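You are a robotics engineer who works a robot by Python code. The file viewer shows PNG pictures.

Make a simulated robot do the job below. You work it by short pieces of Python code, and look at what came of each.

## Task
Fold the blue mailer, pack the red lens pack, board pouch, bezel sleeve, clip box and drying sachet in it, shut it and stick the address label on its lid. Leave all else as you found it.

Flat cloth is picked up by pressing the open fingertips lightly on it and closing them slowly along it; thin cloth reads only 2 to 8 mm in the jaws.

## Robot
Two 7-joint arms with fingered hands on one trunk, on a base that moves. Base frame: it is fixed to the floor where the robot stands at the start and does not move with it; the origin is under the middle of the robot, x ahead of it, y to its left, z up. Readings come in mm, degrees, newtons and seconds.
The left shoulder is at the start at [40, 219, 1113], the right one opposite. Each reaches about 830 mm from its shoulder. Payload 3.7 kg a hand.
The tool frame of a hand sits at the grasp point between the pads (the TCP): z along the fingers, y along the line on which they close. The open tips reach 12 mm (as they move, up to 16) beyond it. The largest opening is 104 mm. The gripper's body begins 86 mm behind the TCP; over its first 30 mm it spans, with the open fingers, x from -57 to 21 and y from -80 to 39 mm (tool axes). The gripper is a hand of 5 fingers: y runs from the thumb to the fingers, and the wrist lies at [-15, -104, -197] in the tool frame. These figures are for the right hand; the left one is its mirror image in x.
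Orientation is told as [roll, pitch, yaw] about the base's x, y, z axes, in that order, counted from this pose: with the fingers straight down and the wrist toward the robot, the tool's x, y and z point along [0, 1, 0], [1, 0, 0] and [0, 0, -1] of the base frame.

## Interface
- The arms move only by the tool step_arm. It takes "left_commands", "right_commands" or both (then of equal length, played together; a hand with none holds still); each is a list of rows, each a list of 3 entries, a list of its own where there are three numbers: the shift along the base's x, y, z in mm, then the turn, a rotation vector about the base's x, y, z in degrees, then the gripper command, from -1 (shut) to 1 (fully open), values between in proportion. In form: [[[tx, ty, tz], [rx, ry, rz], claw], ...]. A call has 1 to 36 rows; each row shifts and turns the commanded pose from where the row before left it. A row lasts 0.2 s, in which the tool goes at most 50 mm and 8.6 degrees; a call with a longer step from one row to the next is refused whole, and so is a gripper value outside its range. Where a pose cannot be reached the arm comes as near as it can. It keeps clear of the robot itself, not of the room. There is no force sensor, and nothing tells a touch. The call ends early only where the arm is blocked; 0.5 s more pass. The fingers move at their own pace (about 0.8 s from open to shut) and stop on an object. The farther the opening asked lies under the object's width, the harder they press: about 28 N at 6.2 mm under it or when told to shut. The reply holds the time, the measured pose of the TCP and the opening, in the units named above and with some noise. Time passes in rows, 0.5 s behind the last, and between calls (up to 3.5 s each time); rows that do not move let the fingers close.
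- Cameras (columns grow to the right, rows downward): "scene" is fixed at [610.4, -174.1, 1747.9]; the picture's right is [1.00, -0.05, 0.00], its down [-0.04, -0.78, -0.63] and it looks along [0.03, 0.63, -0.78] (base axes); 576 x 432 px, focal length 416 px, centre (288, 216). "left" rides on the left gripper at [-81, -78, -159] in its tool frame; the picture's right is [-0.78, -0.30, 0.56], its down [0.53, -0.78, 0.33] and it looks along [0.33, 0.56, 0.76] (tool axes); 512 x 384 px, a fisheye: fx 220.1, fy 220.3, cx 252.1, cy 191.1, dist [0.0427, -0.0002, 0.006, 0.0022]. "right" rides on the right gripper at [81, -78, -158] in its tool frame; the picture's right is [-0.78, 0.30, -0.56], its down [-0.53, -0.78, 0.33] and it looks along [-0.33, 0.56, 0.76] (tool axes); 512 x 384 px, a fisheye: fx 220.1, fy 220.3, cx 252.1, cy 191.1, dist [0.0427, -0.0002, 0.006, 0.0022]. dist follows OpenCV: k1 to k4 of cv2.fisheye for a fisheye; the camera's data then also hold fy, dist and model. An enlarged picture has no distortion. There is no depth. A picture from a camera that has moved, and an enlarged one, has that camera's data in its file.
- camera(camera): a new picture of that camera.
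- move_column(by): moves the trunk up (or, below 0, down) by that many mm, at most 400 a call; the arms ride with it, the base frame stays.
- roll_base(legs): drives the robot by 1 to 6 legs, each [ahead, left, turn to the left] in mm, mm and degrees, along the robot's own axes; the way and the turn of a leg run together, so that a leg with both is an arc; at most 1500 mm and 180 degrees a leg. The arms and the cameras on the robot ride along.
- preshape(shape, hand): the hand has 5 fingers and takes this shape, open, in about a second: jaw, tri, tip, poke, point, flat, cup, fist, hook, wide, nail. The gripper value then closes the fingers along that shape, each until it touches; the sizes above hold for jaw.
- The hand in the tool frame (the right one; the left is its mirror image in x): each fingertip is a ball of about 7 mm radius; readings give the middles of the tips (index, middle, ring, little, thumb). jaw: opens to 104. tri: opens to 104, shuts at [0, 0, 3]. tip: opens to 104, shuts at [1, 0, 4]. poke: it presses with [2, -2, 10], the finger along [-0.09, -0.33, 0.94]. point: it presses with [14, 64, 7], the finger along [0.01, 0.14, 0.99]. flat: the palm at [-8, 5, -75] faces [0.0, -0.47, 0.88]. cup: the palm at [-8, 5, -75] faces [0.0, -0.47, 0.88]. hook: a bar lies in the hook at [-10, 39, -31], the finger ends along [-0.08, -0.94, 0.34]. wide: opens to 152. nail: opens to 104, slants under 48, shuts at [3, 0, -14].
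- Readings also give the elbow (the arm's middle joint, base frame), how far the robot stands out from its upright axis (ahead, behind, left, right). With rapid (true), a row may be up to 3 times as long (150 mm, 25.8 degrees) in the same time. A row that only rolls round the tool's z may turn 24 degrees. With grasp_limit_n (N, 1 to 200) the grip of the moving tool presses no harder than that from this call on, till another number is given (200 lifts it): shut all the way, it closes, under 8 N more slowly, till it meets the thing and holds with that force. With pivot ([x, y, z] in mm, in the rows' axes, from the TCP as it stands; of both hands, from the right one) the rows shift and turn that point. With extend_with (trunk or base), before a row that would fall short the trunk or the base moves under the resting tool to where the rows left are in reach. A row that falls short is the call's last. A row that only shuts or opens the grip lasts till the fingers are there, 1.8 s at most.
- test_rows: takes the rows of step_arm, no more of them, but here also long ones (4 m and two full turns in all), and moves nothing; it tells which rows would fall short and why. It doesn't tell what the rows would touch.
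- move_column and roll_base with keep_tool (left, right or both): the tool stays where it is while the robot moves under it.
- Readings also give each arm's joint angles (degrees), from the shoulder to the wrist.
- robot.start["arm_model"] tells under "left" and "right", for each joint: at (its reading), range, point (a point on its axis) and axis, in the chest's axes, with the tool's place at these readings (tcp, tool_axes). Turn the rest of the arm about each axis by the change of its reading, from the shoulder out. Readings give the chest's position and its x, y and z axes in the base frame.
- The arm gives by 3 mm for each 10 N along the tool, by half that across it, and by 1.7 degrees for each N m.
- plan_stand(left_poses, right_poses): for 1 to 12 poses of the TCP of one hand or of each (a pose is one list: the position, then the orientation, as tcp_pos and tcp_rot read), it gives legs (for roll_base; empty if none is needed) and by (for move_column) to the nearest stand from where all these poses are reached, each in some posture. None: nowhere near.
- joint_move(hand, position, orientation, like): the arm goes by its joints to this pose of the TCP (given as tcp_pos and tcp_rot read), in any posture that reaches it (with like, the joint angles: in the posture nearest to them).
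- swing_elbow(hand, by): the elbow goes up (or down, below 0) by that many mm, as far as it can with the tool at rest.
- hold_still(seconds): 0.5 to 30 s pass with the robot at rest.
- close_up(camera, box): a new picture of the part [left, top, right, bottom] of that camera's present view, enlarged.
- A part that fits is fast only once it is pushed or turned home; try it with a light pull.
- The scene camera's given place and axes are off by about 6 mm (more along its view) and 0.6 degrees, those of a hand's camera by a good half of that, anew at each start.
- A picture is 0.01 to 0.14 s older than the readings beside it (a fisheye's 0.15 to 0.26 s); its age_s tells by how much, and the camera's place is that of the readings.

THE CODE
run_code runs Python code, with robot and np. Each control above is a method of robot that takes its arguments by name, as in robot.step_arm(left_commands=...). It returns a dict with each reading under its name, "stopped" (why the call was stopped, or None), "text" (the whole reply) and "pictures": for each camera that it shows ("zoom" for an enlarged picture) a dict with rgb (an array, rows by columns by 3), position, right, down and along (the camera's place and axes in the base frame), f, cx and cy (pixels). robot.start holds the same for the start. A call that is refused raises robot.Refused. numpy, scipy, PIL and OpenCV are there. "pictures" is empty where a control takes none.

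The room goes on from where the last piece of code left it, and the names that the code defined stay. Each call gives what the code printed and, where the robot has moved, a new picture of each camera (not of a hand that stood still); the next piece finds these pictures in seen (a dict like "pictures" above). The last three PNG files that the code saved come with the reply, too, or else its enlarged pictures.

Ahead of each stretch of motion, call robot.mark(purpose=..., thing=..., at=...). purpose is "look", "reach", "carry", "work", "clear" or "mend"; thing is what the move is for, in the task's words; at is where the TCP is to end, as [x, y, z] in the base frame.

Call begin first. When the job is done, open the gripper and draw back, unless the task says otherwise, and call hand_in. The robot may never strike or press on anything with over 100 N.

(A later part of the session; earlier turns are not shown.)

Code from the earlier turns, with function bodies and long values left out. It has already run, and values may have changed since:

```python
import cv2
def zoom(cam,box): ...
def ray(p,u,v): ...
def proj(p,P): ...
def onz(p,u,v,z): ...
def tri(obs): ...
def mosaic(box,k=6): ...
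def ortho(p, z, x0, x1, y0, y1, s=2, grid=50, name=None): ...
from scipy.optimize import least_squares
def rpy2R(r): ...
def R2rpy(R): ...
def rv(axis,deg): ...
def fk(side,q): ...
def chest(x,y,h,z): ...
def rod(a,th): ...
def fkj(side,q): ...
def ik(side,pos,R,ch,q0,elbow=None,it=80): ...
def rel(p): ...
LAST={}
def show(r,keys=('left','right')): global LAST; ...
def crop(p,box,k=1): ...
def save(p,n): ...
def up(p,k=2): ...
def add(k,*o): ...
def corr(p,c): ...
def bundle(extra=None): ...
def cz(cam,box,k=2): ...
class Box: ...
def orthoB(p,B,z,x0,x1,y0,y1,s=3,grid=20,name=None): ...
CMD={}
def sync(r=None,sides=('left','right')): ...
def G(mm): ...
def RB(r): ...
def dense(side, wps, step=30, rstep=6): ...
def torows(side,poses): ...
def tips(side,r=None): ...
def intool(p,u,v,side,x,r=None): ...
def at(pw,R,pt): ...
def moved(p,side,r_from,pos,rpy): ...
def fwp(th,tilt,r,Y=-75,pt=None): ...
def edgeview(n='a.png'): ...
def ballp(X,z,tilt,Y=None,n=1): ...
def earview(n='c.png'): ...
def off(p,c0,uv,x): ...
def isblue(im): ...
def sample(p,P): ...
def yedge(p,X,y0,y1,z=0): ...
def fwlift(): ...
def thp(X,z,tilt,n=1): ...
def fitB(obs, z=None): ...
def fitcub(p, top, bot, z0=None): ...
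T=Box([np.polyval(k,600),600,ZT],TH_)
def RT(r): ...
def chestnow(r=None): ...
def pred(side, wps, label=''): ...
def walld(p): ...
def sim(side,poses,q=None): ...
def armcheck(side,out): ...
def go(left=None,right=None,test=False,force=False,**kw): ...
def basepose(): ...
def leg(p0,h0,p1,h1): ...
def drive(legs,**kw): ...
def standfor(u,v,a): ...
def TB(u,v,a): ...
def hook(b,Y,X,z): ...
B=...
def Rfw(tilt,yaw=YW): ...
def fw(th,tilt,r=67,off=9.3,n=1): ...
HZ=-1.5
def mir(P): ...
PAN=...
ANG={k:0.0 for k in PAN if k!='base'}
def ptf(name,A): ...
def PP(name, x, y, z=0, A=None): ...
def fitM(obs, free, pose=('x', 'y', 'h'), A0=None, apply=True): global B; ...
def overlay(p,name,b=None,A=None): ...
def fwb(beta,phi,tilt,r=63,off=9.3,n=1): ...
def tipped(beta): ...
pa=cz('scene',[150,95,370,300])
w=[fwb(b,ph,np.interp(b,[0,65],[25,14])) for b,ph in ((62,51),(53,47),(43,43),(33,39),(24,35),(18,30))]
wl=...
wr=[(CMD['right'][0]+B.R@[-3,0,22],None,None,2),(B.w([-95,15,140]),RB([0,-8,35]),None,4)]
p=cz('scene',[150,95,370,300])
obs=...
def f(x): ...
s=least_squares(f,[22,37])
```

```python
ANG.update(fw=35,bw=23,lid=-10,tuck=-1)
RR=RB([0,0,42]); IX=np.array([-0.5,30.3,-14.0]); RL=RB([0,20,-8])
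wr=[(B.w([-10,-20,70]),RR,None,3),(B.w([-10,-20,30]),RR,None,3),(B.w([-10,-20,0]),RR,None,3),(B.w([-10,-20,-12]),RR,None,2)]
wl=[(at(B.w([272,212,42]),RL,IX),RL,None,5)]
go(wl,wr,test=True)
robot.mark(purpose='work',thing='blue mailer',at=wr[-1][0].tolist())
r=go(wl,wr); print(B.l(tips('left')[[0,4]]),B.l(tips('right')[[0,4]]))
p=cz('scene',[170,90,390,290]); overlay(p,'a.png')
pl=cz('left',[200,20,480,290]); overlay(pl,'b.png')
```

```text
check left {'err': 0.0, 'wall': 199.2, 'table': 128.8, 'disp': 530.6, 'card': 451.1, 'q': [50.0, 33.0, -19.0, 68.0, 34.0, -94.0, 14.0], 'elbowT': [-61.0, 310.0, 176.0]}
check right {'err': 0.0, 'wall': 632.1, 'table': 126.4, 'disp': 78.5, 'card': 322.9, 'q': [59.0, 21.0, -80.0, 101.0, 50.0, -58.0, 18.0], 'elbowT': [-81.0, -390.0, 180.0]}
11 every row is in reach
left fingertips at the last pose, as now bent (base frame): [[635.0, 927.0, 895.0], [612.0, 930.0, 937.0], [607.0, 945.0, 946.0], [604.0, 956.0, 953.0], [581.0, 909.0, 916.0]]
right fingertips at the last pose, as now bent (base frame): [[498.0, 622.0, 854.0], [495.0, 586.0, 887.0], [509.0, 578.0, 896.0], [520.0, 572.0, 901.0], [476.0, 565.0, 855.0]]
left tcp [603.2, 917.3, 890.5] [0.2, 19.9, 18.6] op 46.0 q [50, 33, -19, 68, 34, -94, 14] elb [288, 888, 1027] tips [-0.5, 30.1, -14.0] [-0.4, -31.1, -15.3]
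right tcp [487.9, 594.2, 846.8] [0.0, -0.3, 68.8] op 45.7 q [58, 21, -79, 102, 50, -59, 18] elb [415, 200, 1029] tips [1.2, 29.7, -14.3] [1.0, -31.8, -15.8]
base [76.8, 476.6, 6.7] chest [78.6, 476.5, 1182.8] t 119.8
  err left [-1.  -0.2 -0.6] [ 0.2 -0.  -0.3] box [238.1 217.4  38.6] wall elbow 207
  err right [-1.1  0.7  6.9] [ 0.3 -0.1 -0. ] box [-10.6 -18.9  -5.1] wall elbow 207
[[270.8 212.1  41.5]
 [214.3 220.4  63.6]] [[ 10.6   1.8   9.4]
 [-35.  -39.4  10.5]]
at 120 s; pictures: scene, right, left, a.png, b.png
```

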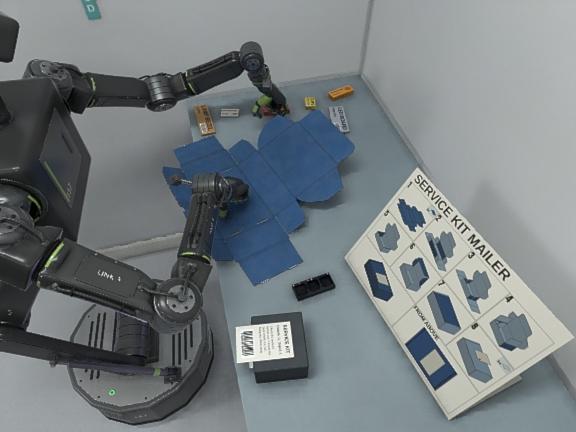

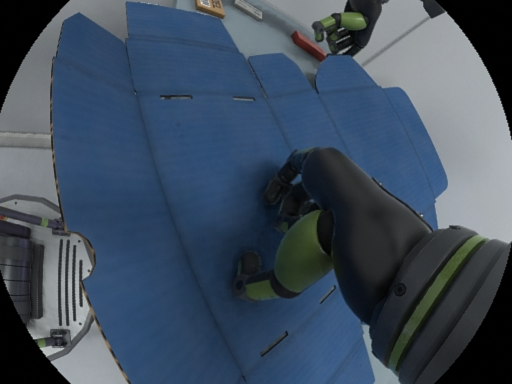

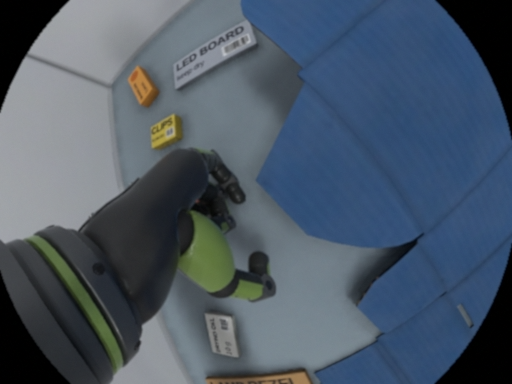

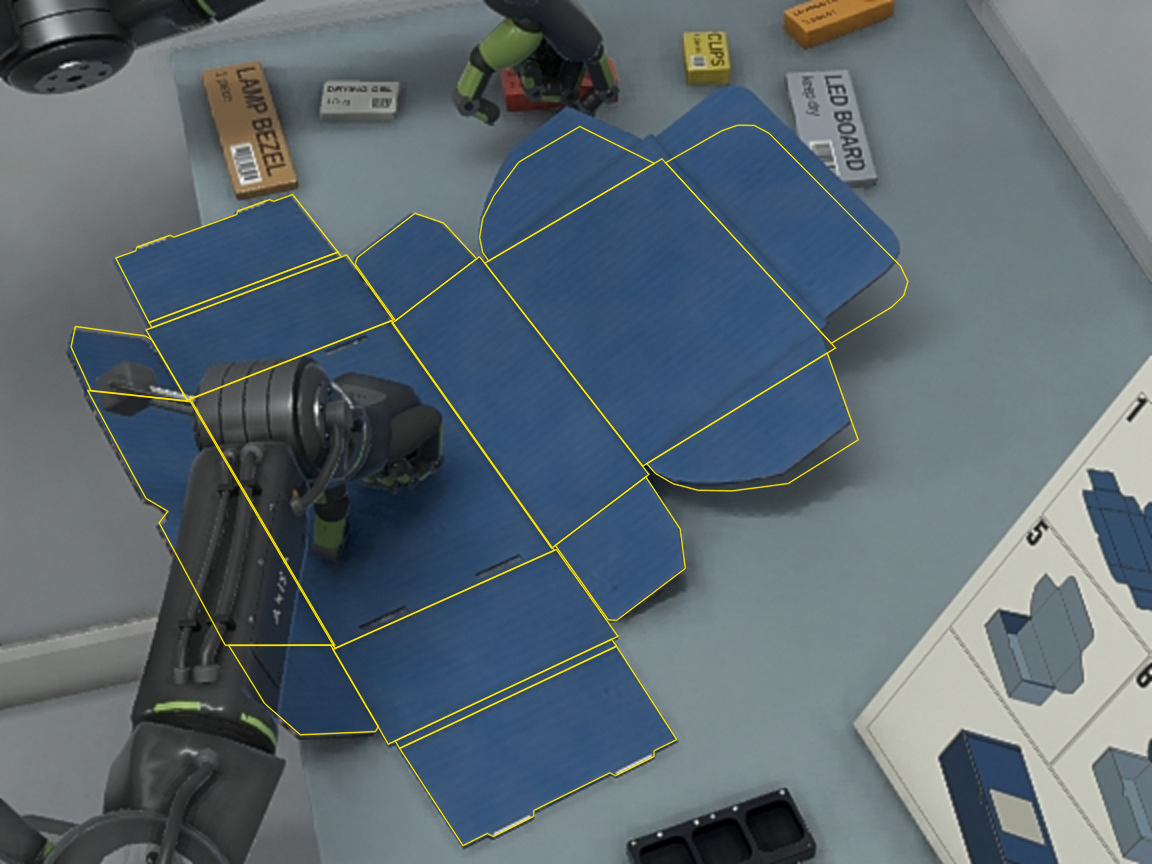

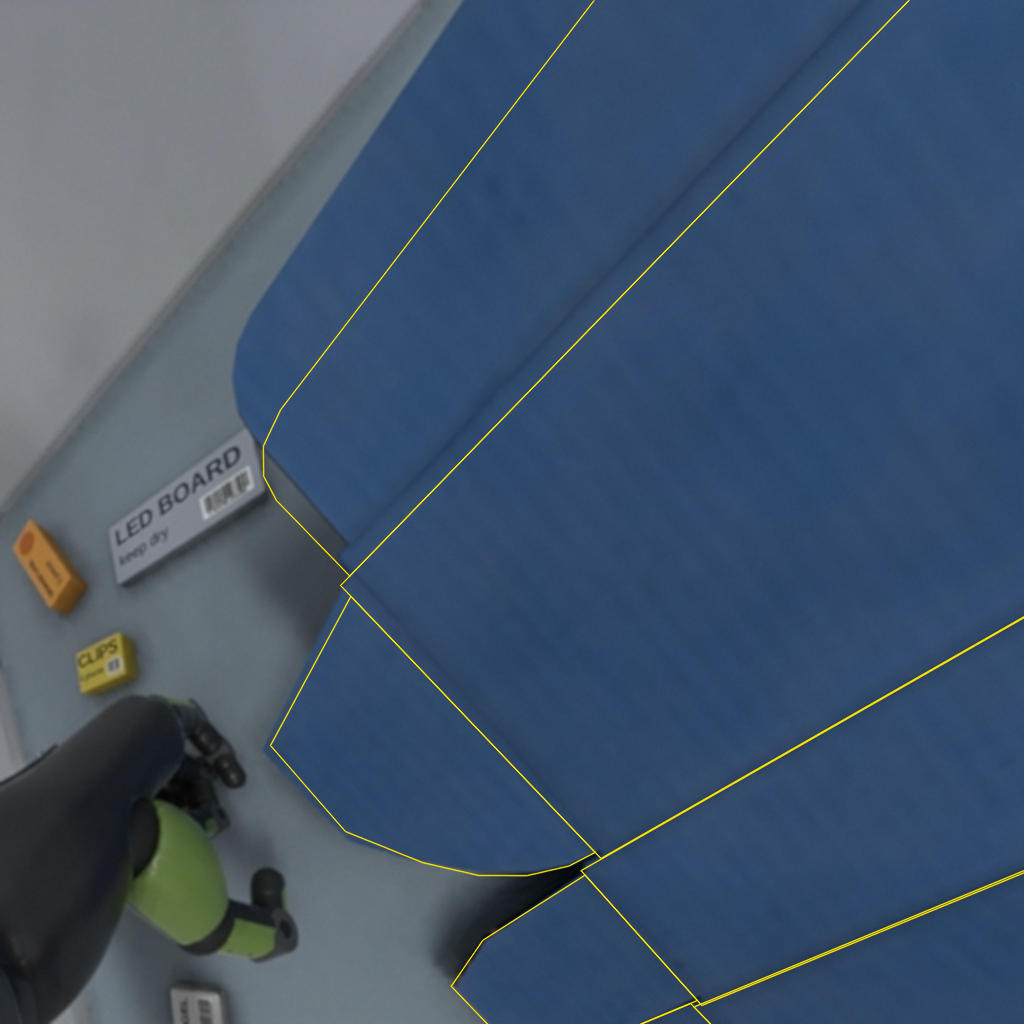

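```python
fitM([(p,463,845,'base',-70.5,-281.4),(p,677,739,'base',70.5,-281.4),(p,116,257,'base',-70.5,281.4),(p,292,195,'base',70.5,281.4),(p,568,108,'lfL',273.6,179),(p,849,422,'lfR',273.6,-179),(p,645,136,'lid',303.5,110),(p,825,325,'lid',303.5,-110),(p,685,568,'eBR',136.7,-190),(p,415,212,'eBL',136.7,190),(p,75,326,'fw',-136.7,190),
 (pl,262,747,'lfL',273.6,179),(pl,339,556,'lid',303.5,110),(pl,451,986,'eBL',136.7,190)],['fw','bw','lid'])
ANG['tuck']=0
overlay(p,'a.png')
```

```text
{'x': 489.1, 'y': 615.6, 'h': 26.7, 'fw': 34.7, 'bw': 23.8, 'lid': -0.3} T [74.8  0.2  3. ] 14.8 res [[-1, 1], [-1, 1], [0, 0], [1, -1], [3, -2], [3, 0], [7, -3], [3, -1], [0, 0], [0, 1], [1, 0], [-1, 4], [3, 4], [1, 0]]
at 120 s; pictures: a.png
```

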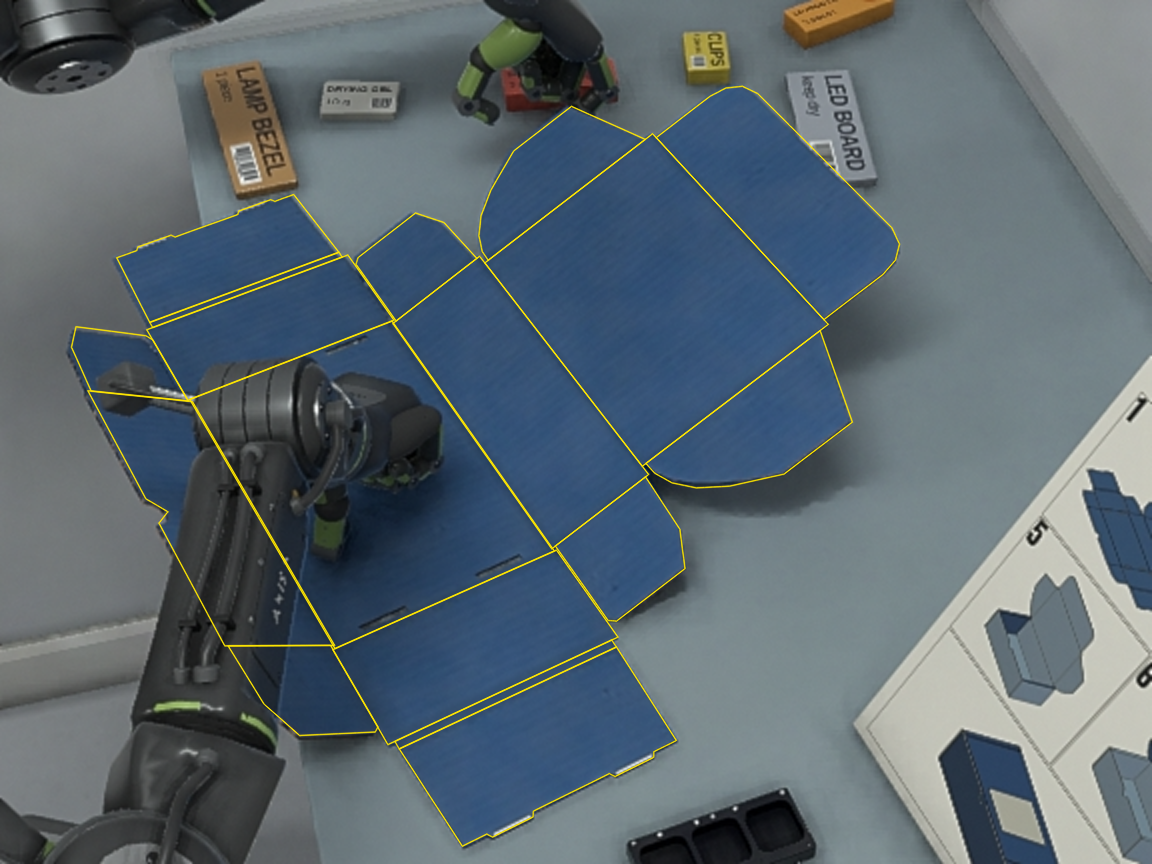

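```python
def handsph(side,g,shape='nail'):
    w=(g+1)*52; s=(w+14)/2
    if shape=='nail':
        def pose(s,sl):
            if sl: return dict(tb=(0,-s,-14.5,7.6),tip=(0,-s-24,-25,10),tm=(0,(-s-24-47)/2,-41,9),tmp=(0,-47,-58,12),ib=(0,s,-14,7),idip=(1,s+19,-23,8),ipip=(4,34+s*0.75,-44,9),im=(6,33+s*.4,-62,8))
            return dict(tb=(0,-s,2,7.6),tip=(0,-s+5,-20,10),tm=(0,-50,-34,9),tmp=(0,-45,-48,12),ib=(0,s,2.5,7),idip=(1,s-4,-14,8),ipip=(4,46,-36,9),im=(6,39,-58,8))
        if w<=48: d=pose(s,True)
        else:
            a,b=pose(31,True),pose(59,False); t=(w-48)/56; d={k:tuple(np.array(a[k])*(1-t)+np.array(b[k])*t) for k in a}
        d.update(mt=(-9,-4,-47,7),mdip=(-10,6,-33,8),mm=(-10,20,-33,7),mpip=(-10,34,-33,9),mp=(-10,32,-57,8),rt=(-26,-7,-55,7),rdip=(-27,2,-41,8),rpip=(-28,29,-40,9),rp=(-28,28,-62,8),lt=(-36,-8,-62,6),ldip=(-39,0,-50,7),lpip=(-44,21,-50,8))
    else:
        t=w/104; d=dict(tb=(0,-s,2.5,7.6),tip=(0,-(22+33*t),-19,10),tm=(0,-(30+20*t),-36,9),tmp=(0,-(38+7*t),-52,12))
        F=(('i',6,9,3.5),('m',-11,-10,4),('r',-27,-29,0)) if shape=='jaw' else (('i',8,9,3.5),('m',-8,-10,4))
        for n,x,xm,z in F:
            d[n+'b']=(x,s,z,7); d[n+'dip']=(x,17+37*t,z-16,8); d[n+'pip']=((x+xm)/2,28+18*t,z-38,9); d[n+'m']=(xm,30+9*t,-58,8)
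        if shape=='jaw': d.update(lb=(-42,s,-12-7*t,6),ldip=(-43,18+32*t,-27-6*t,7),lpip=(-44,25+15*t,-50,8))
        else: d.update(rt=(-26,-7,-55,7),rdip=(-27,2,-41,8),rpip=(-28,29,-40,9),rp=(-28,28,-62,8),lt=(-36,-8,-62,6),ldip=(-39,0,-50,7),lpip=(-44,21,-50,8))
    d.update(then=(0,-42,-78,19),then2=(-6,-45,-103,24),imcp=(9,30,-80,12),mmcp=(-10,29,-82,11),rmcp=(-29,26,-85,11),lmcp=(-46,19,-88,11),
             w1=(-15,-60,-140,33),w2=(-15,-80,-165,38),wrist=(-15,-104,-197,55),cam=(84,-82,-164,26),strut=(48,-84,-166,12))
    for i,x in enumerate((5,-17,-41)):
        for j,(y,z) in enumerate(((14,-92),(-8,-107),(-30,-122))): d['palm%d%d'%(i,j)]=(x,y,z,16)
    n=list(d); a=np.array([d[k] for k in n],float)
    if side=='left': a[:,0]*=-1
    return n,a
SHAPE={'left':'nail','right':'nail'}
def handw(side,pose,shape=None):
    n,a=handsph(side,pose[2],shape or SHAPE[side]); return n,pose[0]+a[:,:3]@pose[1].T,a[:,3]
def polydist(Q,poly):
    P=np.array(poly,float); A=P; Bv=np.roll(P,-1,0)-P
    t=np.clip(((Q[:,None]-A)*Bv).sum(-1)/(Bv*Bv).sum(-1),0,1); d=np.linalg.norm(Q[:,None]-A-t[...,None]*Bv,axis=-1).min(1)
    ins=np.array([cv2.pointPolygonTest(P.astype(np.float32),(float(x),float(y)),False)>0 for x,y in Q]); d[ins]=0; return d
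def clear(side,pose,A=None,b=None,lim=6,shape=None,skip=()):
    b=b or B; n,C,rad=handw(side,pose,shape); Cl=b.l(C); out=[]; AA={**ANG,**(A or {})}
    for k in PAN:
        R,t=ptf(k,AA); L=(Cl-t)@R; d=np.hypot(polydist(L[:,:2],PAN[k][3]),L[:,2]-HZ)-1.5-rad
        for i in np.where(d<lim)[0]:
            if n[i] not in skip: out.append((round(float(d[i]),1),n[i],k))
    Ct=T.l(C); d=np.hypot(np.maximum(0,-Ct[:,0]),np.maximum(0,Ct[:,2]))-rad
    for i in np.where(d<lim-3)[0]:
        if n[i] not in skip: out.append((round(float(d[i]),1),n[i],'table'))
    return sorted(out)[:5]
def hh(pl,pr,sl=None,sr=None):
    n1,C1,r1=handw('left',pl,sl); n2,C2,r2=handw('right',pr,sr); d=np.linalg.norm(C1[:,None]-C2,axis=-1)-r1[:,None]-r2
    i,j=np.unravel_index(d.argmin(),d.shape); return round(float(d.min())),n1[i],n2[j]
def lidhook(th,lead,fl,pitch,xf=275,y=145,dz=-10,n=1):
    A={'bw':th,'lid':lead,'lfL':fl}; R=B.R@rv([0,1,0],pitch)@rpy2R([0,0,-20])
    return (at(B.w(PP('lfL',xf,y,dz,A)),R,IX),R,G(46),n),A
seq=[(24,0,0,18),(27,6,4,15),(33,12,8,12),(42,14,8,6),(51,14,8,0),(60,14,8,-7),(69,14,8,-14),(78,14,8,-21),(87,14,8,-28),(93,14,8,-33),(96,14,8,-35)]
pre=[lidhook(24,0,0,18,xf=292,y=195,dz=-17,n=2),lidhook(24,0,0,18,xf=284,y=165,dz=-16,n=1),lidhook(24,0,0,18,xf=275,y=145,dz=-14,n=2)]
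for w,A in pre+[lidhook(*s) for s in seq]: print(A,B.l(w[0]),clear('left',w,A,skip=('ib',)),clear('right',CMD['right'],A,skip=('ib','tb','tip','idip')),hh(w,CMD['right']))
wl=[w for w,A in pre+[lidhook(*s) for s in seq]]; go(wl,test=True)
```

```text
{'bw': 24, 'lid': 0, 'lfL': 0} [248.4 205.8  67.4] [] [] (262, 'tip', 'ipip')
{'bw': 24, 'lid': 0, 'lfL': 0} [240.7 175.8  65.1] [] [] (235, 'tip', 'ipip')
{'bw': 24, 'lid': 0, 'lfL': 0} [231.7 155.8  63.2] [(-2.3, 'mm', 'lfL'), (0.1, 'mpip', 'lfL'), (5.0, 'mdip', 'lfL')] [] (215, 'tip', 'ipip')
{'bw': 24, 'lid': 0, 'lfL': 0} [230.1 155.8  66.9] [(-0.3, 'mpip', 'lfL'), (1.5, 'mm', 'lfL'), (5.3, 'idip', 'lfL')] [] (215, 'tip', 'ipip')
{'bw': 27, 'lid': 6, 'lfL': 4} [219.4 156.3  88.3] [(0.5, 'mm', 'lfL'), (0.8, 'mpip', 'lfL')] [] (214, 'tip', 'ipip')
{'bw': 33, 'lid': 12, 'lfL': 8} [199.  156.7 115.9] [(0.3, 'mm', 'lfL'), (2.7, 'mpip', 'lfL'), (5.9, 'mdip', 'lfL')] [] (212, 'tip', 'ipip')
{'bw': 42, 'lid': 14, 'lfL': 8} [175.2 156.7 137.6] [(0.8, 'mm', 'lfL'), (3.7, 'mpip', 'lfL'), (5.9, 'mdip', 'lfL')] [] (208, 'tip', 'imcp')
{'bw': 51, 'lid': 14, 'lfL': 8} [151.4 156.7 152.8] [(1.1, 'mm', 'lfL'), (4.3, 'mpip', 'lfL'), (5.9, 'mdip', 'lfL')] [] (193, 'cam', 'wrist')
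{'bw': 60, 'lid': 14, 'lfL': 8} [125.7 156.7 163.6] [(1.4, 'mm', 'lfL'), (4.7, 'mpip', 'lfL'), (5.9, 'mdip', 'lfL')] [] (174, 'cam', 'wrist')
{'bw': 69, 'lid': 14, 'lfL': 8} [ 98.6 156.7 170.1] [(1.7, 'mm', 'lfL'), (5.1, 'mpip', 'lfL'), (6.0, 'mdip', 'lfL')] [] (158, 'cam', 'cam')
{'bw': 78, 'lid': 14, 'lfL': 8} [ 70.7 156.7 172.1] [(1.9, 'mm', 'lfL'), (5.5, 'mpip', 'lfL')] [] (132, 'cam', 'cam')
{'bw': 87, 'lid': 14, 'lfL': 8} [ 42.7 156.7 169.7] [(2.2, 'mm', 'lfL'), (5.9, 'mpip', 'lfL')] [] (111, 'cam', 'cam')
{'bw': 93, 'lid': 14, 'lfL': 8} [ 24.5 156.7 165.5] [(2.4, 'mm', 'lfL')] [] (101, 'cam', 'cam')
{'bw': 96, 'lid': 14, 'lfL': 8} [ 15.3 156.7 162.8] [(2.5, 'mm', 'lfL')] [] (98, 'cam', 'cam')
check left {'err': 152.1, 'wall': 126.3, 'table': 127.0, 'disp': 437.7, 'card': 426.0, 'q': [-2.0, 47.0, -13.0, 142.0, -5.0, -87.0, 39.0], 'elbowT': [-265.0, 389.0, 115.0]}
16 left hand would fall short: row 14, 15, 16 (row 14: joint 4 at its end (1 is at the shoulder); short by 25.0 mm and 6.0 degrees; the last pose is in reach with the trunk moved by -250.0 mm; with extend_with the robot looks for a place from which the rows are in reach)
left fingertips at the last pose, as now bent (base frame): [[449.0, 759.0, 1043.0], [402.0, 759.0, 1054.0], [393.0, 772.0, 1062.0], [386.0, 781.0, 1069.0], [398.0, 756.0, 1011.0]]
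at 120 s; pictures: scene
```

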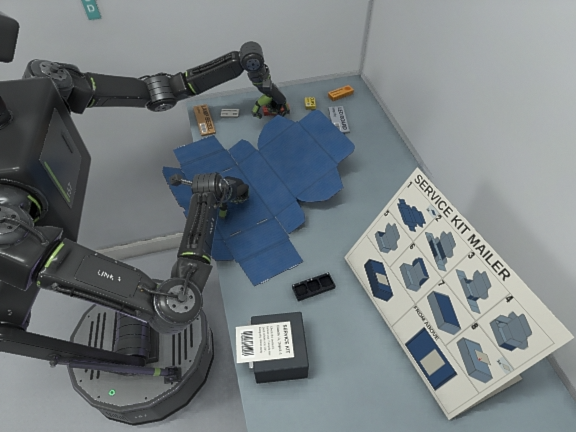

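```python
def mind(side,pose,A,pans,b=None):
    b=b or B; n,C,rad=handw(side,pose); Cl=b.l(C); AA={**ANG,**A}; m=(1e3,)
    for k in pans:
        R,t=ptf(k,AA); L=(Cl-t)@R; d=np.hypot(polydist(L[:,:2],PAN[k][3]),L[:,2]-HZ)-1.5-rad
        i=d.argmin(); m=min(m,(round(float(d[i]),1),n[i],k))
    return m
res=[]
for yaw in (0,20,45,70,90):
  for X in (-55,-45,-35):
    for tilt,g,pt in ((0,G(46),(0,30,-14)),(8,G(46),(0,-30,-14)),(0,-1,(0,7,-14))):
        R=RB([0,-tilt,yaw]); pose=(at(B.w([X,-105,8.5]),R,pt),R,g)
        A={'bw':125,'lid':12}
        res.append((min(mind('right',pose,A,['bw','lid','tuck','lfR','eBR']),mind('right',pose,A,['fw','eFR'])),yaw,X,tilt,g))
for x in sorted(res,reverse=True)[:10]: print(x)
q=np.array(LAST['left_joint angles']); c,C=chestnow()
for back in (0,110):
  for th,pitch in ((70,-5),(85,-5),(100,-10),(112,-20),(125,-30),(125,-15)):
    w,A=lidhook(th,13,8,pitch); qq,e,P=ik('left',w[0],w[1],(c-C@[back,0,0],C),q); print(back,th,pitch,qq.round(0),round(e),round(walld(P[3])),clear('left',w,A,skip=('ib',)))
```

```text
((3.2, 'palm20', 'lfR'), 20, -45, 0, -1)
((0.1, 'w1', 'lfR'), 45, -55, 0, -1)
((-2.3, 'tip', 'eFR'), 20, -55, 0, -1)
((-3.6, 'palm20', 'lfR'), 20, -35, 0, -1)
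((-4.4, 'tip', 'eFR'), 45, -35, 0, -0.11538461538461542)
((-5.2, 'tm', 'eFR'), 20, -45, 0, -0.11538461538461542)
((-6.4, 'wrist', 'tuck'), 0, -55, 0, -1)
((-7.2, 'tip', 'eFR'), 45, -55, 0, -0.11538461538461542)
((-7.2, 'tb', 'fw'), 0, -35, 0, -0.11538461538461542)
((-7.3, 'tm', 'fw'), 0, -55, 0, -0.11538461538461542)
0 70 -5 [  36.   40.  -11.  127.   38. -108.   30.] 0 169 [(3.0, 'mm', 'lfL')]
0 85 -5 [  35.   43.  -11.  138.   42. -113.   39.] 0 157 [(5.7, 'mm', 'lfL')]
0 100 -10 [  28.   46.  -12.  142.   38. -113.   46.] 67 140 []
0 112 -20 [   4.   47.  -12.  142.   13. -107.   45.] 193 127 []
0 125 -30 [-37.  59. -15. 142. -29. -86.  54.] 293 76 []
0 125 -15 [  -6.   49.  -14.  142.    9. -109.   48.] 243 119 []
110 70 -5 [ 49.  32. -19. 102.  32. -97.  21.] 0 199 [(3.0, 'mm', 'lfL')]
110 85 -5 [  45.   34.  -18.  114.   33. -104.   27.] 0 191 [(5.7, 'mm', 'lfL')]
110 100 -10 [  37.   36.  -18.  129.   29. -105.   33.] 0 179 []
110 112 -20 [ 25.  38. -21. 141.  15. -99.  37.] 0 164 []
110 125 -30 [  9.  39. -27. 142.  -9. -88.  39.] 54 156 []
110 125 -15 [  21.   38.  -23.  142.   15. -103.   40.] 27 166 []
at 120 s; pictures: none, as the robot has not moved
```

```python
seq=[(24,0,0,18),(27,6,4,15),(33,12,8,11),(42,14,8,5),(51,14,8,0),(60,14,8,-5),(69,14,8,-9),(77,14,8,-12),(83,14,8,-13),(86,14,8,-13)]
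pre=[lidhook(24,0,0,18,xf=290,y=190,dz=-14,n=2),lidhook(24,0,0,18,xf=283,y=165,dz=-12,n=1),lidhook(24,0,0,18,xf=276,y=145,dz=-11,n=1)]
wl=[w for w,A in pre+[lidhook(*s) for s in seq]]; go(wl,test=True)
```

```text
check left {'err': 14.4, 'wall': 161.0, 'table': 126.6, 'disp': 471.5, 'card': 426.5, 'q': [28.0, 41.0, -9.0, 142.0, 32.0, -109.0, 35.0], 'elbowT': [-148.0, 354.0, 130.0]}
14 every row is in reach
left fingertips at the last pose, as now bent (base frame): [[480.0, 774.0, 1048.0], [439.0, 777.0, 1074.0], [432.0, 792.0, 1082.0], [428.0, 802.0, 1090.0], [420.0, 768.0, 1036.0]]
at 120 s; pictures: scene
```

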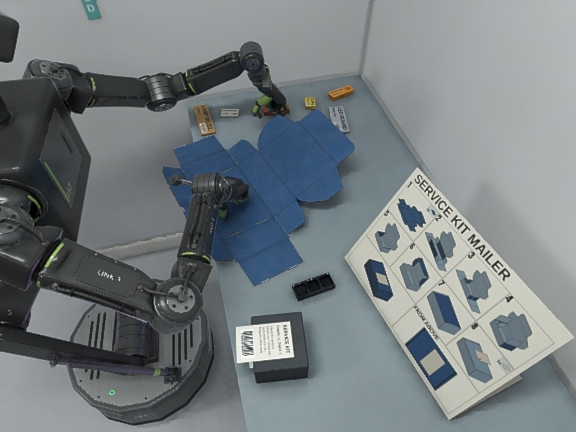

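```python
seq[-3:]=[(76,14,8,-10),(82,14,8,-10),(85,14,8,-10)]
wl=[w for w,A in pre+[lidhook(*s) for s in seq]]
robot.mark(purpose='work',thing='blue mailer back wall',at=wl[-1][0].tolist())
r=go(wl[:7])
p=cz('scene',[170,60,390,260]); overlay(p,'a.png',A={'bw':42,'lid':14,'lfL':8})
pl=cz('left',[160,100,340,280]); overlay(pl,'b.png',A={'bw':42,'lid':14,'lfL':8})
```

```text
left tcp [572.9, 837.1, 991.1] [-1.5, 4.1, 6.9] op 47.6 q [43, 36, -14, 102, 39, -102, 20] elb [262, 896, 1008] tips [-0.3, 31.3, -12.8] [-0.4, -31.1, -15.3]
base [76.8, 476.6, 6.7] chest [78.4, 476.7, 1182.8] t 121.9
  err left [-2.4  2.7  2.1] [ 0.3 -0.6  0.2] box [174.5 160.2 139.2] wall elbow 193
at 122 s; pictures: scene, left, a.png, b.png
```

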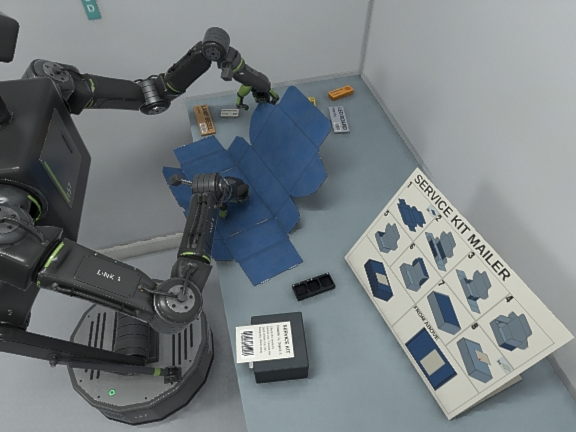

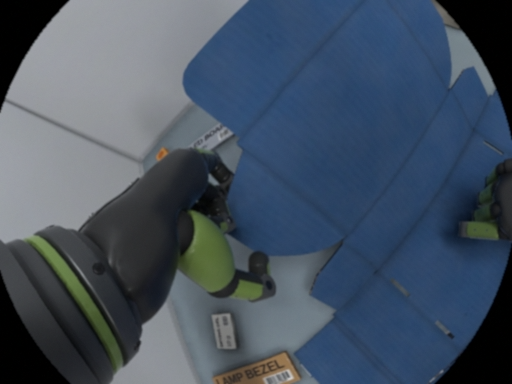

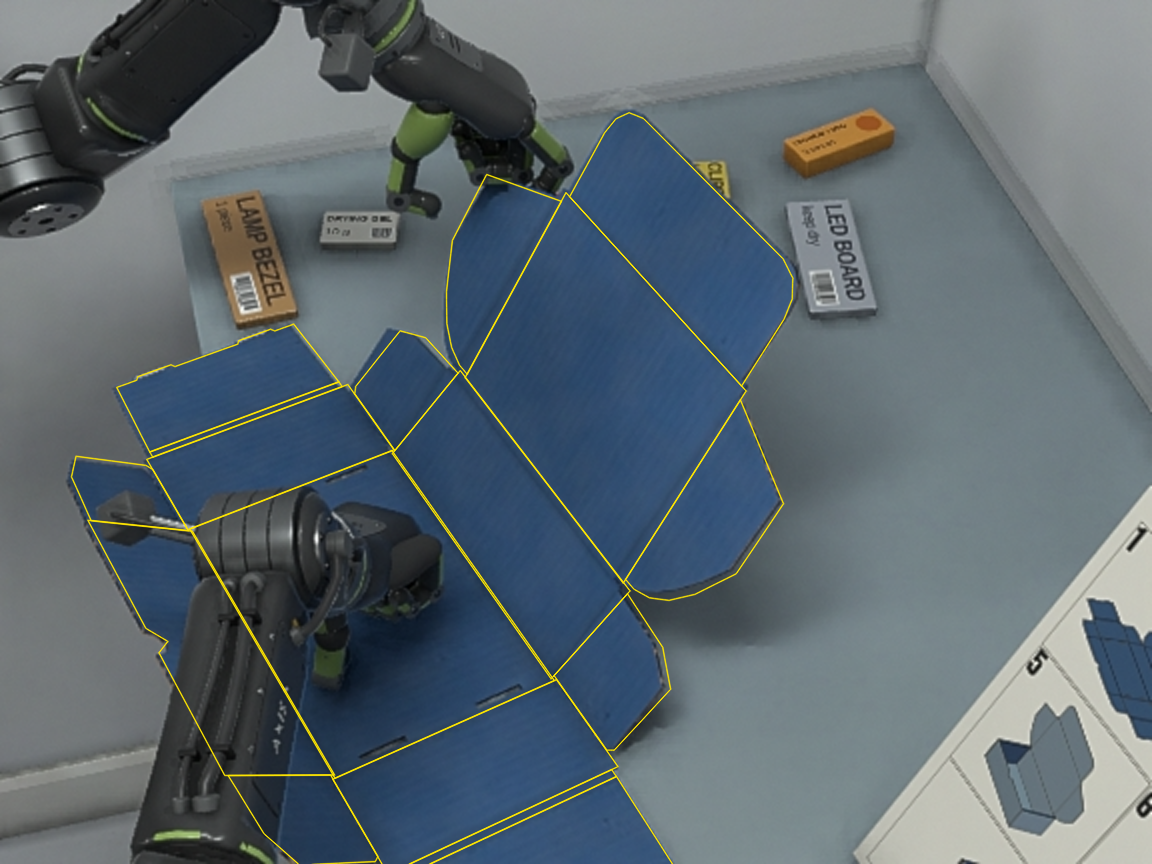

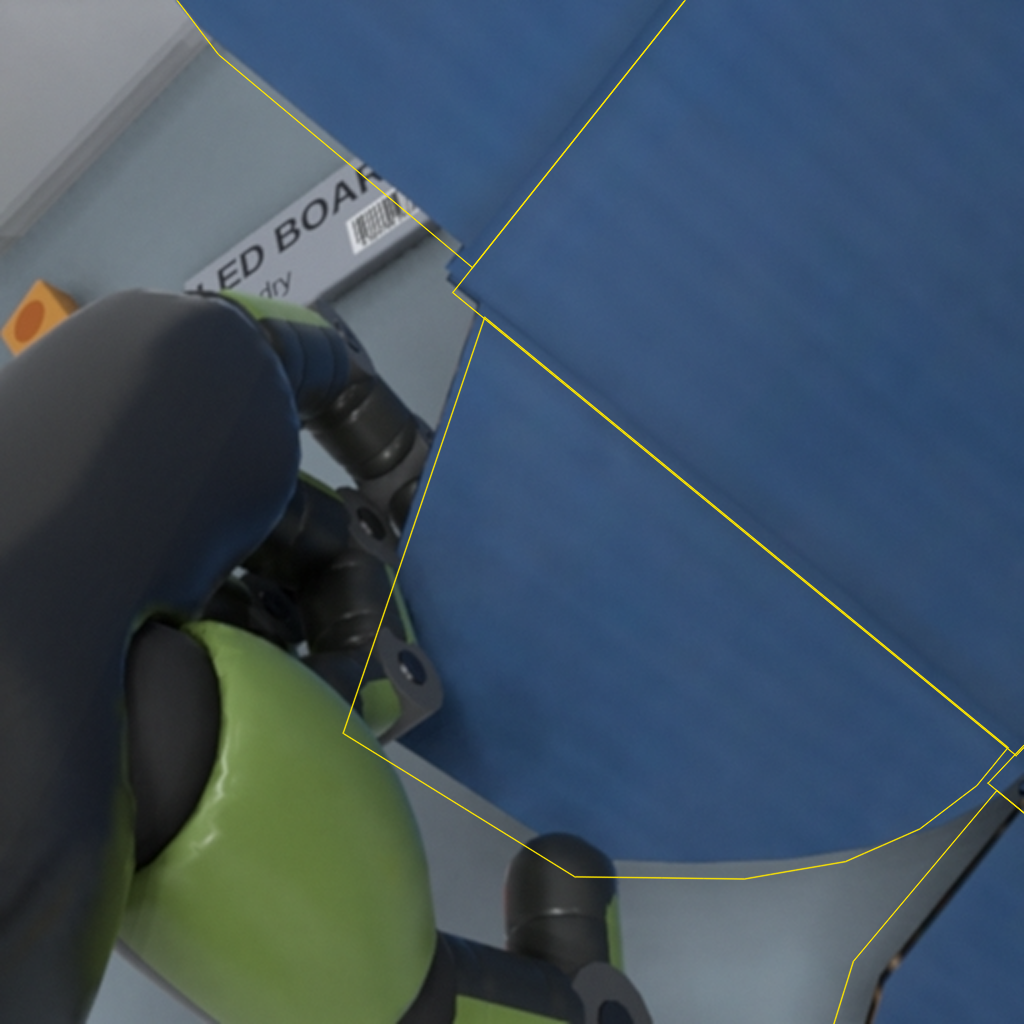

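```python
r=go(wl[7:]+[wl[-1]])
p1=cz('scene',[150,40,370,270]); overlay(p1,'a.png',A={'bw':85,'lid':14,'lfL':8})
robot.mark(purpose='clear',thing='blue mailer back wall',at=lidhook(45,0,0,0,y=200)[0][0].tolist())
back=[lidhook(*s)[0] for s in ((79,11,6,-9),(71,8,4,-7),(62,5,2,-4),(53,2,1,-1),(46,0,0,2))]+[lidhook(44,0,0,2,xf=280,y=175,n=1)[0],lidhook(44,0,0,0,xf=280,y=215,n=1)[0]]
r=go(back)
p=cz('scene',[150,40,370,270]); overlay(p,'b.png',A={'bw':52,'lid':1,'lfL':0})
```

```text
left tcp [454.5, 775.8, 1030.8] [3.4, -9.5, 6.5] op 45.5 q [34, 51, -17, 142, 41, -105, 46] elb [190, 954, 1030] tips [-0.6, 30.2, -13.1] [-0.4, -31.1, -15.3]
base [76.8, 476.6, 6.7] chest [78.5, 476.8, 1182.9] t 123.8
  err left [-2.1  1.2  1.8] [-0.  -0.1  0.1] box [ 41.1 158.7 178.9] wall elbow 122
left tcp [566.1, 909.3, 970.9] [-0.2, 0.0, 6.6] op 46.5 q [38, 52, -17, 100, 49, -84, 18] elb [201, 956, 1035] tips [-0.6, 29.5, -14.2] [-0.4, -31.1, -15.3]
base [76.8, 476.6, 6.7] chest [79.1, 478.6, 1185.4] t 125.7
  err left [-0.5  1.8 -0.7] [-0.2 -0.  -0.1] box [200.8 227.7 119. ] wall elbow 122
at 126 s; pictures: scene, left, a.png, b.png
```

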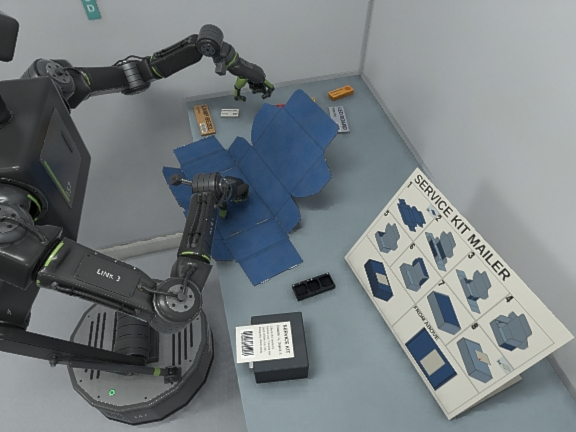

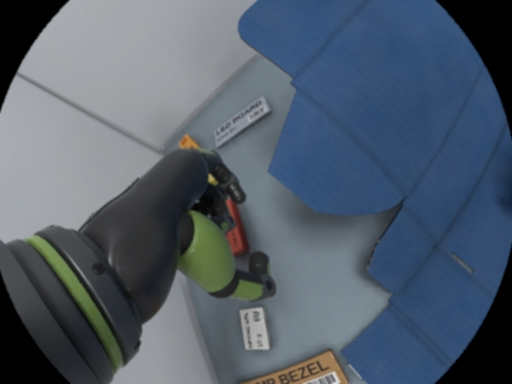

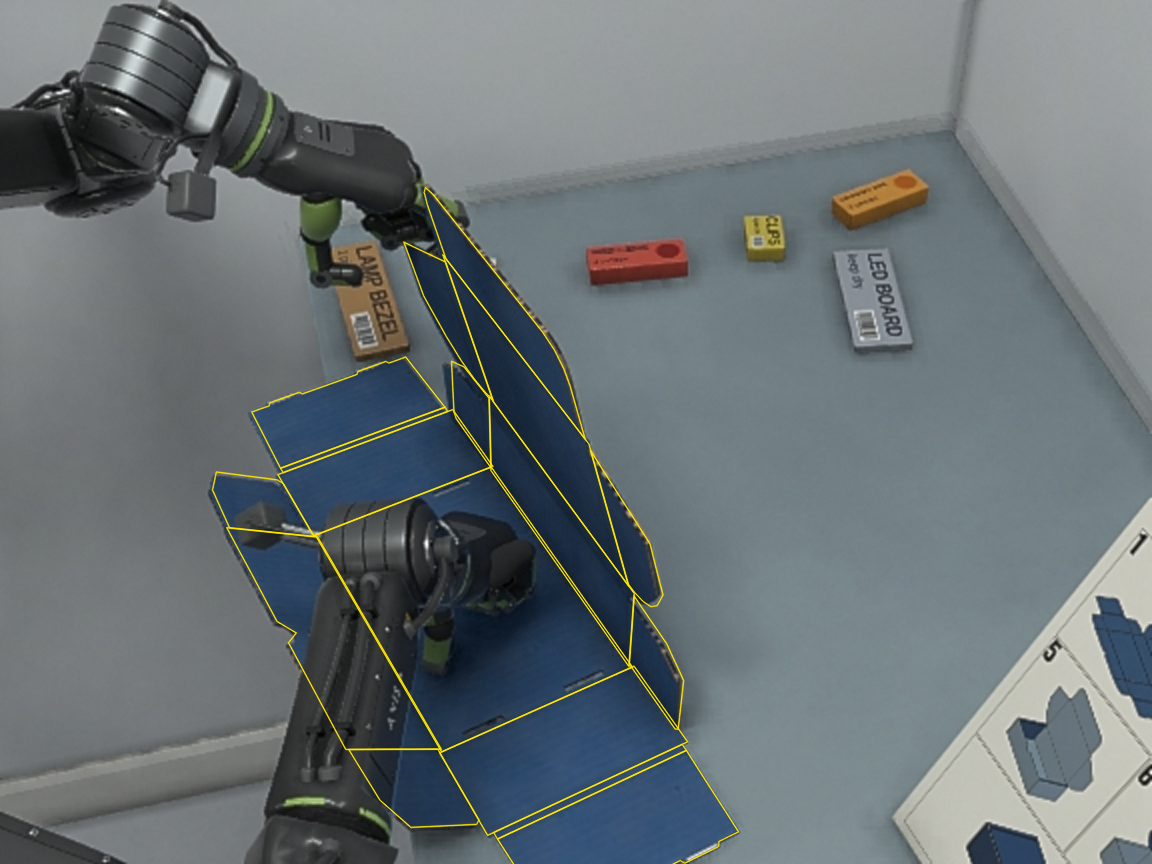

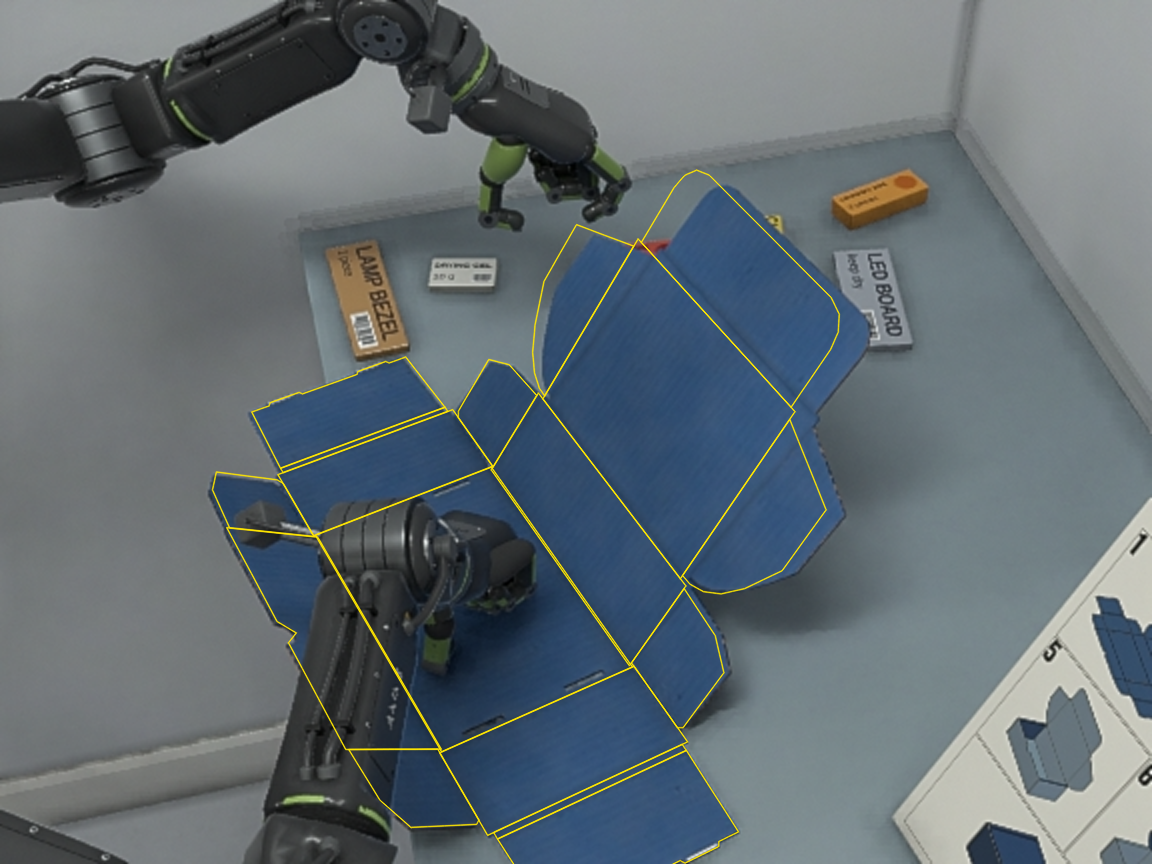

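```python
fitM([(p1,427,187,'tuck',365,101),(p1,655,607,'tuck',351,-105),(p1,446,363,'eBL',136.7,190),(p1,677,688,'eBR',136.7,-190),(p1,628,597,'bw',154.5,-118)],['bw','lid'],pose=(),A0={'bw':85,'lid':14},apply=False)
fitM([(p,594,234,'lfL',273.6,179),(p,845,515,'lfR',273.6,-179),(p,798,572,'lfR',220.7,-179),(p,819,420,'lid',303.5,-110),(p,730,672,'eBR',136.7,-190),(p,495,361,'eBL',136.7,190),(p,690,587,'bw',154.5,-118),(p,216,472,'fw',-136.7,190)],['bw','lid','fw'],pose=(),A0={'bw':48,'lid':0})
```

```text
{'bw': 89.3, 'lid': 7.1} T [74.8  0.2  3. ] 14.8 res [[1, -1], [-81, -225], [0, 0], [1, -5], [-1, -1]]
{'bw': 46.5, 'lid': -0.7, 'fw': 34.3} T [74.8  0.2  3. ] 14.8 res [[2, -1], [1, 0], [-2, 2], [-1, 0], [-1, 1], [-1, 0], [2, 0], [0, 0]]
at 126 s; pictures: none, as the robot has not moved
```

```python
IXR=np.array([1.2,29.7,-14.3])
def lidhookR(th,lead,fl,pitch,xf=275,y=-145,dz=-10,n=1,yaw=18):
    A={'bw':th,'lid':lead,'lfR':fl}; R=B.R@rv([0,1,0],pitch)@rpy2R([0,0,yaw])
    return (at(B.w(PP('lfR',xf,y,dz,A)),R,IXR),R,G(46),n),A
RH=RB([0,0,-88]); HL=(B.w([28,228,-12]),RH,G(46))
seq=[(46,0,0,3),(53,2,1,0),(62,3,2,-4),(72,5,4,-9),(82,7,5,-14),(92,8,6,-19),(102,8,6,-24),(111,8,6,-29),(119,8,6,-33),(124,8,6,-35),(127,8,6,-36)]
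pre=[lidhookR(46,0,0,0,xf=284,y=-205,dz=-14,n=3),lidhookR(46,0,0,3,xf=283,y=-167,dz=-13,n=2),lidhookR(46,0,0,3,xf=276,y=-145,dz=-11,n=1)]
for w,A in pre+[lidhookR(*s) for s in seq]: print(A,B.l(w[0]),clear('right',w,A,skip=('ib',)),clear('left',(HL[0]+[0,0,6.5],)+HL[1:],A,skip=('ib','tb','tip','idip')),hh(HL,w))
wr0=[(CMD['right'][0]+[0,0,20],None,None,2),(B.w([15,-70,70]),RB([0,0,32]),None,3),(B.w([100,-190,125]),RB([0,0,20]),None,4)]+[w for w,A in pre]
wl0=[(B.w([120,240,75]),RB([0,0,-55]),None,5),(B.w([28,228,20]),RH,None,5),(B.w([28,228,0]),RH,None,2),HL+(2,)]
for w in dense('right',wr0)[2:]: 
    c=clear('right',w); 
    if c: print(B.l(w[0]),c)
for w in dense('left',wl0)[:-3]:
    c=clear('left',w); 
    if c: print('L',B.l(w[0]),c)
go(wl0,wr0+[lidhookR(*s)[0] for s in seq],test=True)
```

```text
{'bw': 46, 'lid': 0, 'lfR': 0} [ 201.8 -215.3  124.8] [] [] (388, 'rmcp', 'cam')
{'bw': 46, 'lid': 0, 'lfR': 0} [ 199.6 -177.3  126.2] [] [] (360, 'rmcp', 'cam')
{'bw': 46, 'lid': 0, 'lfR': 0} [ 193.3 -155.3  122.6] [(0.5, 'mm', 'lfR'), (2.2, 'mpip', 'lfR')] [] (340, 'rmcp', 'cam')
{'bw': 46, 'lid': 0, 'lfR': 0} [ 191.9 -155.3  122.6] [(0.8, 'mm', 'lfR'), (1.1, 'mpip', 'lfR')] [] (339, 'rmcp', 'cam')
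{'bw': 53, 'lid': 2, 'lfR': 1} [ 171.1 -155.5  140.7] [(0.7, 'mm', 'lfR'), (2.2, 'mpip', 'lfR')] [] (345, 'mmcp', 'cam')
{'bw': 62, 'lid': 3, 'lfR': 2} [ 143.8 -155.6  157.3] [(0.8, 'mm', 'lfR'), (3.4, 'mpip', 'lfR')] [] (349, 'imcp', 'cam')
{'bw': 72, 'lid': 5, 'lfR': 4} [ 108.3 -155.8  170.3] [(1.4, 'mm', 'lfR'), (5.0, 'mpip', 'lfR')] [] (352, 'imcp', 'cam')
{'bw': 82, 'lid': 7, 'lfR': 5} [  71.3 -155.9  175.5] [(2.3, 'mm', 'lfR')] [] (349, 'ipip', 'ib')
{'bw': 92, 'lid': 8, 'lfR': 6} [  35.9 -156.   173.4] [(3.3, 'mm', 'lfR')] [] (343, 'ipip', 'ib')
{'bw': 102, 'lid': 8, 'lfR': 6} [   3.9 -156.   165.3] [(4.1, 'mm', 'lfR')] [(3.6, 'rp', 'eBL'), (4.8, 'rpip', 'eBL')] (339, 'ipip', 'ib')
{'bw': 111, 'lid': 8, 'lfR': 6} [ -23.1 -156.   153. ] [(4.8, 'mm', 'lfR')] [(0.8, 'rpip', 'eBL'), (1.8, 'rp', 'eBL')] (335, 'ipip', 'idip')
{'bw': 119, 'lid': 8, 'lfR': 6} [ -45.6 -156.   138.7] [(5.6, 'mm', 'lfR')] [(-0.5, 'rpip', 'eBL'), (0.9, 'mp', 'eBL')] (332, 'ipip', 'idip')
{'bw': 124, 'lid': 8, 'lfR': 6} [ -58.8 -156.   128.2] [] [(-1.5, 'mp', 'eBL'), (0.3, 'rpip', 'eBL'), (4.9, 'mpip', 'eBL')] (330, 'ipip', 'idip')
{'bw': 127, 'lid': 8, 'lfR': 6} [ -66.4 -156.   121.4] [] [(-1.4, 'mp', 'eBL'), (1.2, 'rpip', 'eBL'), (2.6, 'mpip', 'eBL'), (5.4, 'im', 'eBL'), (5.8, 'ipip', 'eBL')] (329, 'ipip', 'idip')
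[ 167.8 -206.9  124.9] [(4.0, 'idip', 'lfR')]
[ 199.6 -177.3  126.2] [(5.2, 'ib', 'lfR')]
[ 193.3 -155.3  122.6] [(0.3, 'mm', 'lfR'), (2.0, 'ib', 'lfR'), (2.3, 'mpip', 'lfR')]
check left {'err': 0.0, 'wall': 74.7, 'table': 131.4, 'disp': 569.9, 'card': 537.7, 'q': [1.0, 60.0, -7.0, 107.0, 89.0, -71.0, -54.0], 'elbowT': [-247.0, 433.0, 177.0]}
check right {'err': 0.0, 'wall': 632.1, 'table': 136.0, 'disp': 81.7, 'card': 168.2, 'q': [43.0, 56.0, -68.0, 142.0, -1.0, -54.0, 55.0], 'elbowT': [-222.0, -537.0, 200.0]}
26 every row is in reach
left fingertips at the last pose, as now bent (base frame): [[423.0, 805.0, 855.0], [416.0, 840.0, 888.0], [428.0, 850.0, 896.0], [438.0, 856.0, 903.0], [394.0, 859.0, 856.0]]
right fingertips at the last pose, as now bent (base frame): [[508.0, 462.0, 1001.0], [478.0, 425.0, 1011.0], [482.0, 409.0, 1019.0], [487.0, 398.0, 1025.0], [474.0, 424.0, 968.0]]
at 126 s; pictures: scene
```

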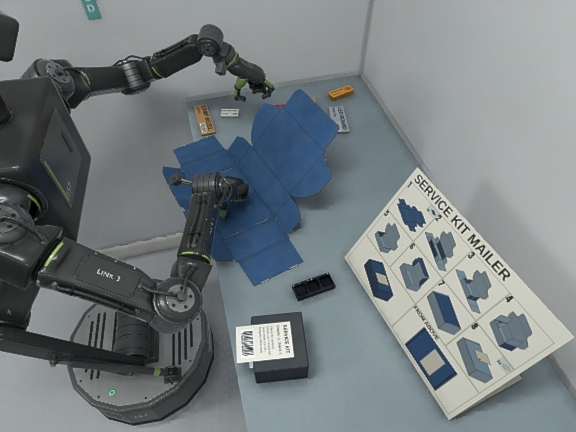

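```python
HL=(B.w([26,233,-12]),RH,G(38))
robot.mark(purpose='reach',thing='blue mailer lid',at=HL[0].tolist())
r=robot.swing_elbow(hand='left',by=-65); show(r,('left',))
wr0=[(CMD['right'][0]+[0,0,20],None,None,2),(B.w([10,-75,70]),RB([0,0,32]),None,3),(B.w([100,-215,125]),RB([0,0,20]),None,4),lidhookR(46,0,0,0,xf=284,y=-212,dz=-14,n=3)[0]]+[w for w,A in pre[1:]]
wl0=[(B.w([120,240,75]),RB([0,0,-55]),None,5),(B.w([26,233,20]),RH,G(38),5),(B.w([26,233,0]),RH,None,2),HL+(2,)]
r=go(wl0,wr0); print(B.l(tips('left')[[0,4]]),B.l(tips('right')[[0,4]]))
p=cz('scene',[150,60,370,290]); overlay(p,'a.png')
```

```text
left tcp [565.9, 909.5, 971.1] [-0.1, 0.0, 6.7] op 46.8 q [35, 32, 4, 100, 32, -98, 2] elb [241, 884, 975] tips [-0.6, 29.5, -14.2] [-0.4, -31.1, -15.3]
base [76.8, 476.6, 6.7] chest [79.9, 478.2, 1183.8] t 126.9
left tcp [405.9, 834.7, 844.8] [0.1, 0.1, -61.1] op 39.2 q [1, 38, 13, 109, 74, -96, -57] elb [94, 899, 937] tips [-2.1, 26.1, -15.9] [-0.8, -27.2, -15.7]
right tcp [732.2, 560.7, 974.3] [0.9, 2.5, 44.4] op 45.7 q [80, 6, -68, 48, 69, -64, 2] elb [458, 287, 1139] tips [1.1, 30.7, -13.3] [1.8, -30.8, -14.3]
base [76.8, 476.6, 6.7] chest [79.8, 475.9, 1184.7] t 130.4
  err left [-1.7 -0.7  4.9] [ 0.1 -0.   0.2] box [ 24.2 233.1  -7.1] wall elbow 156
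  err right [ 0.6 -3.1 -0.2] [ 0.2 -0.3 -0.3] box [ 192.5 -158.3  122.4] wall elbow 156
[[ 23.1 206.9   8.8]
 [ 22.3 260.2   8.6]] [[ 222.  -148.   134.4]
 [ 163.3 -166.   138.1]]
at 130 s; pictures: scene, right, left, a.png
```

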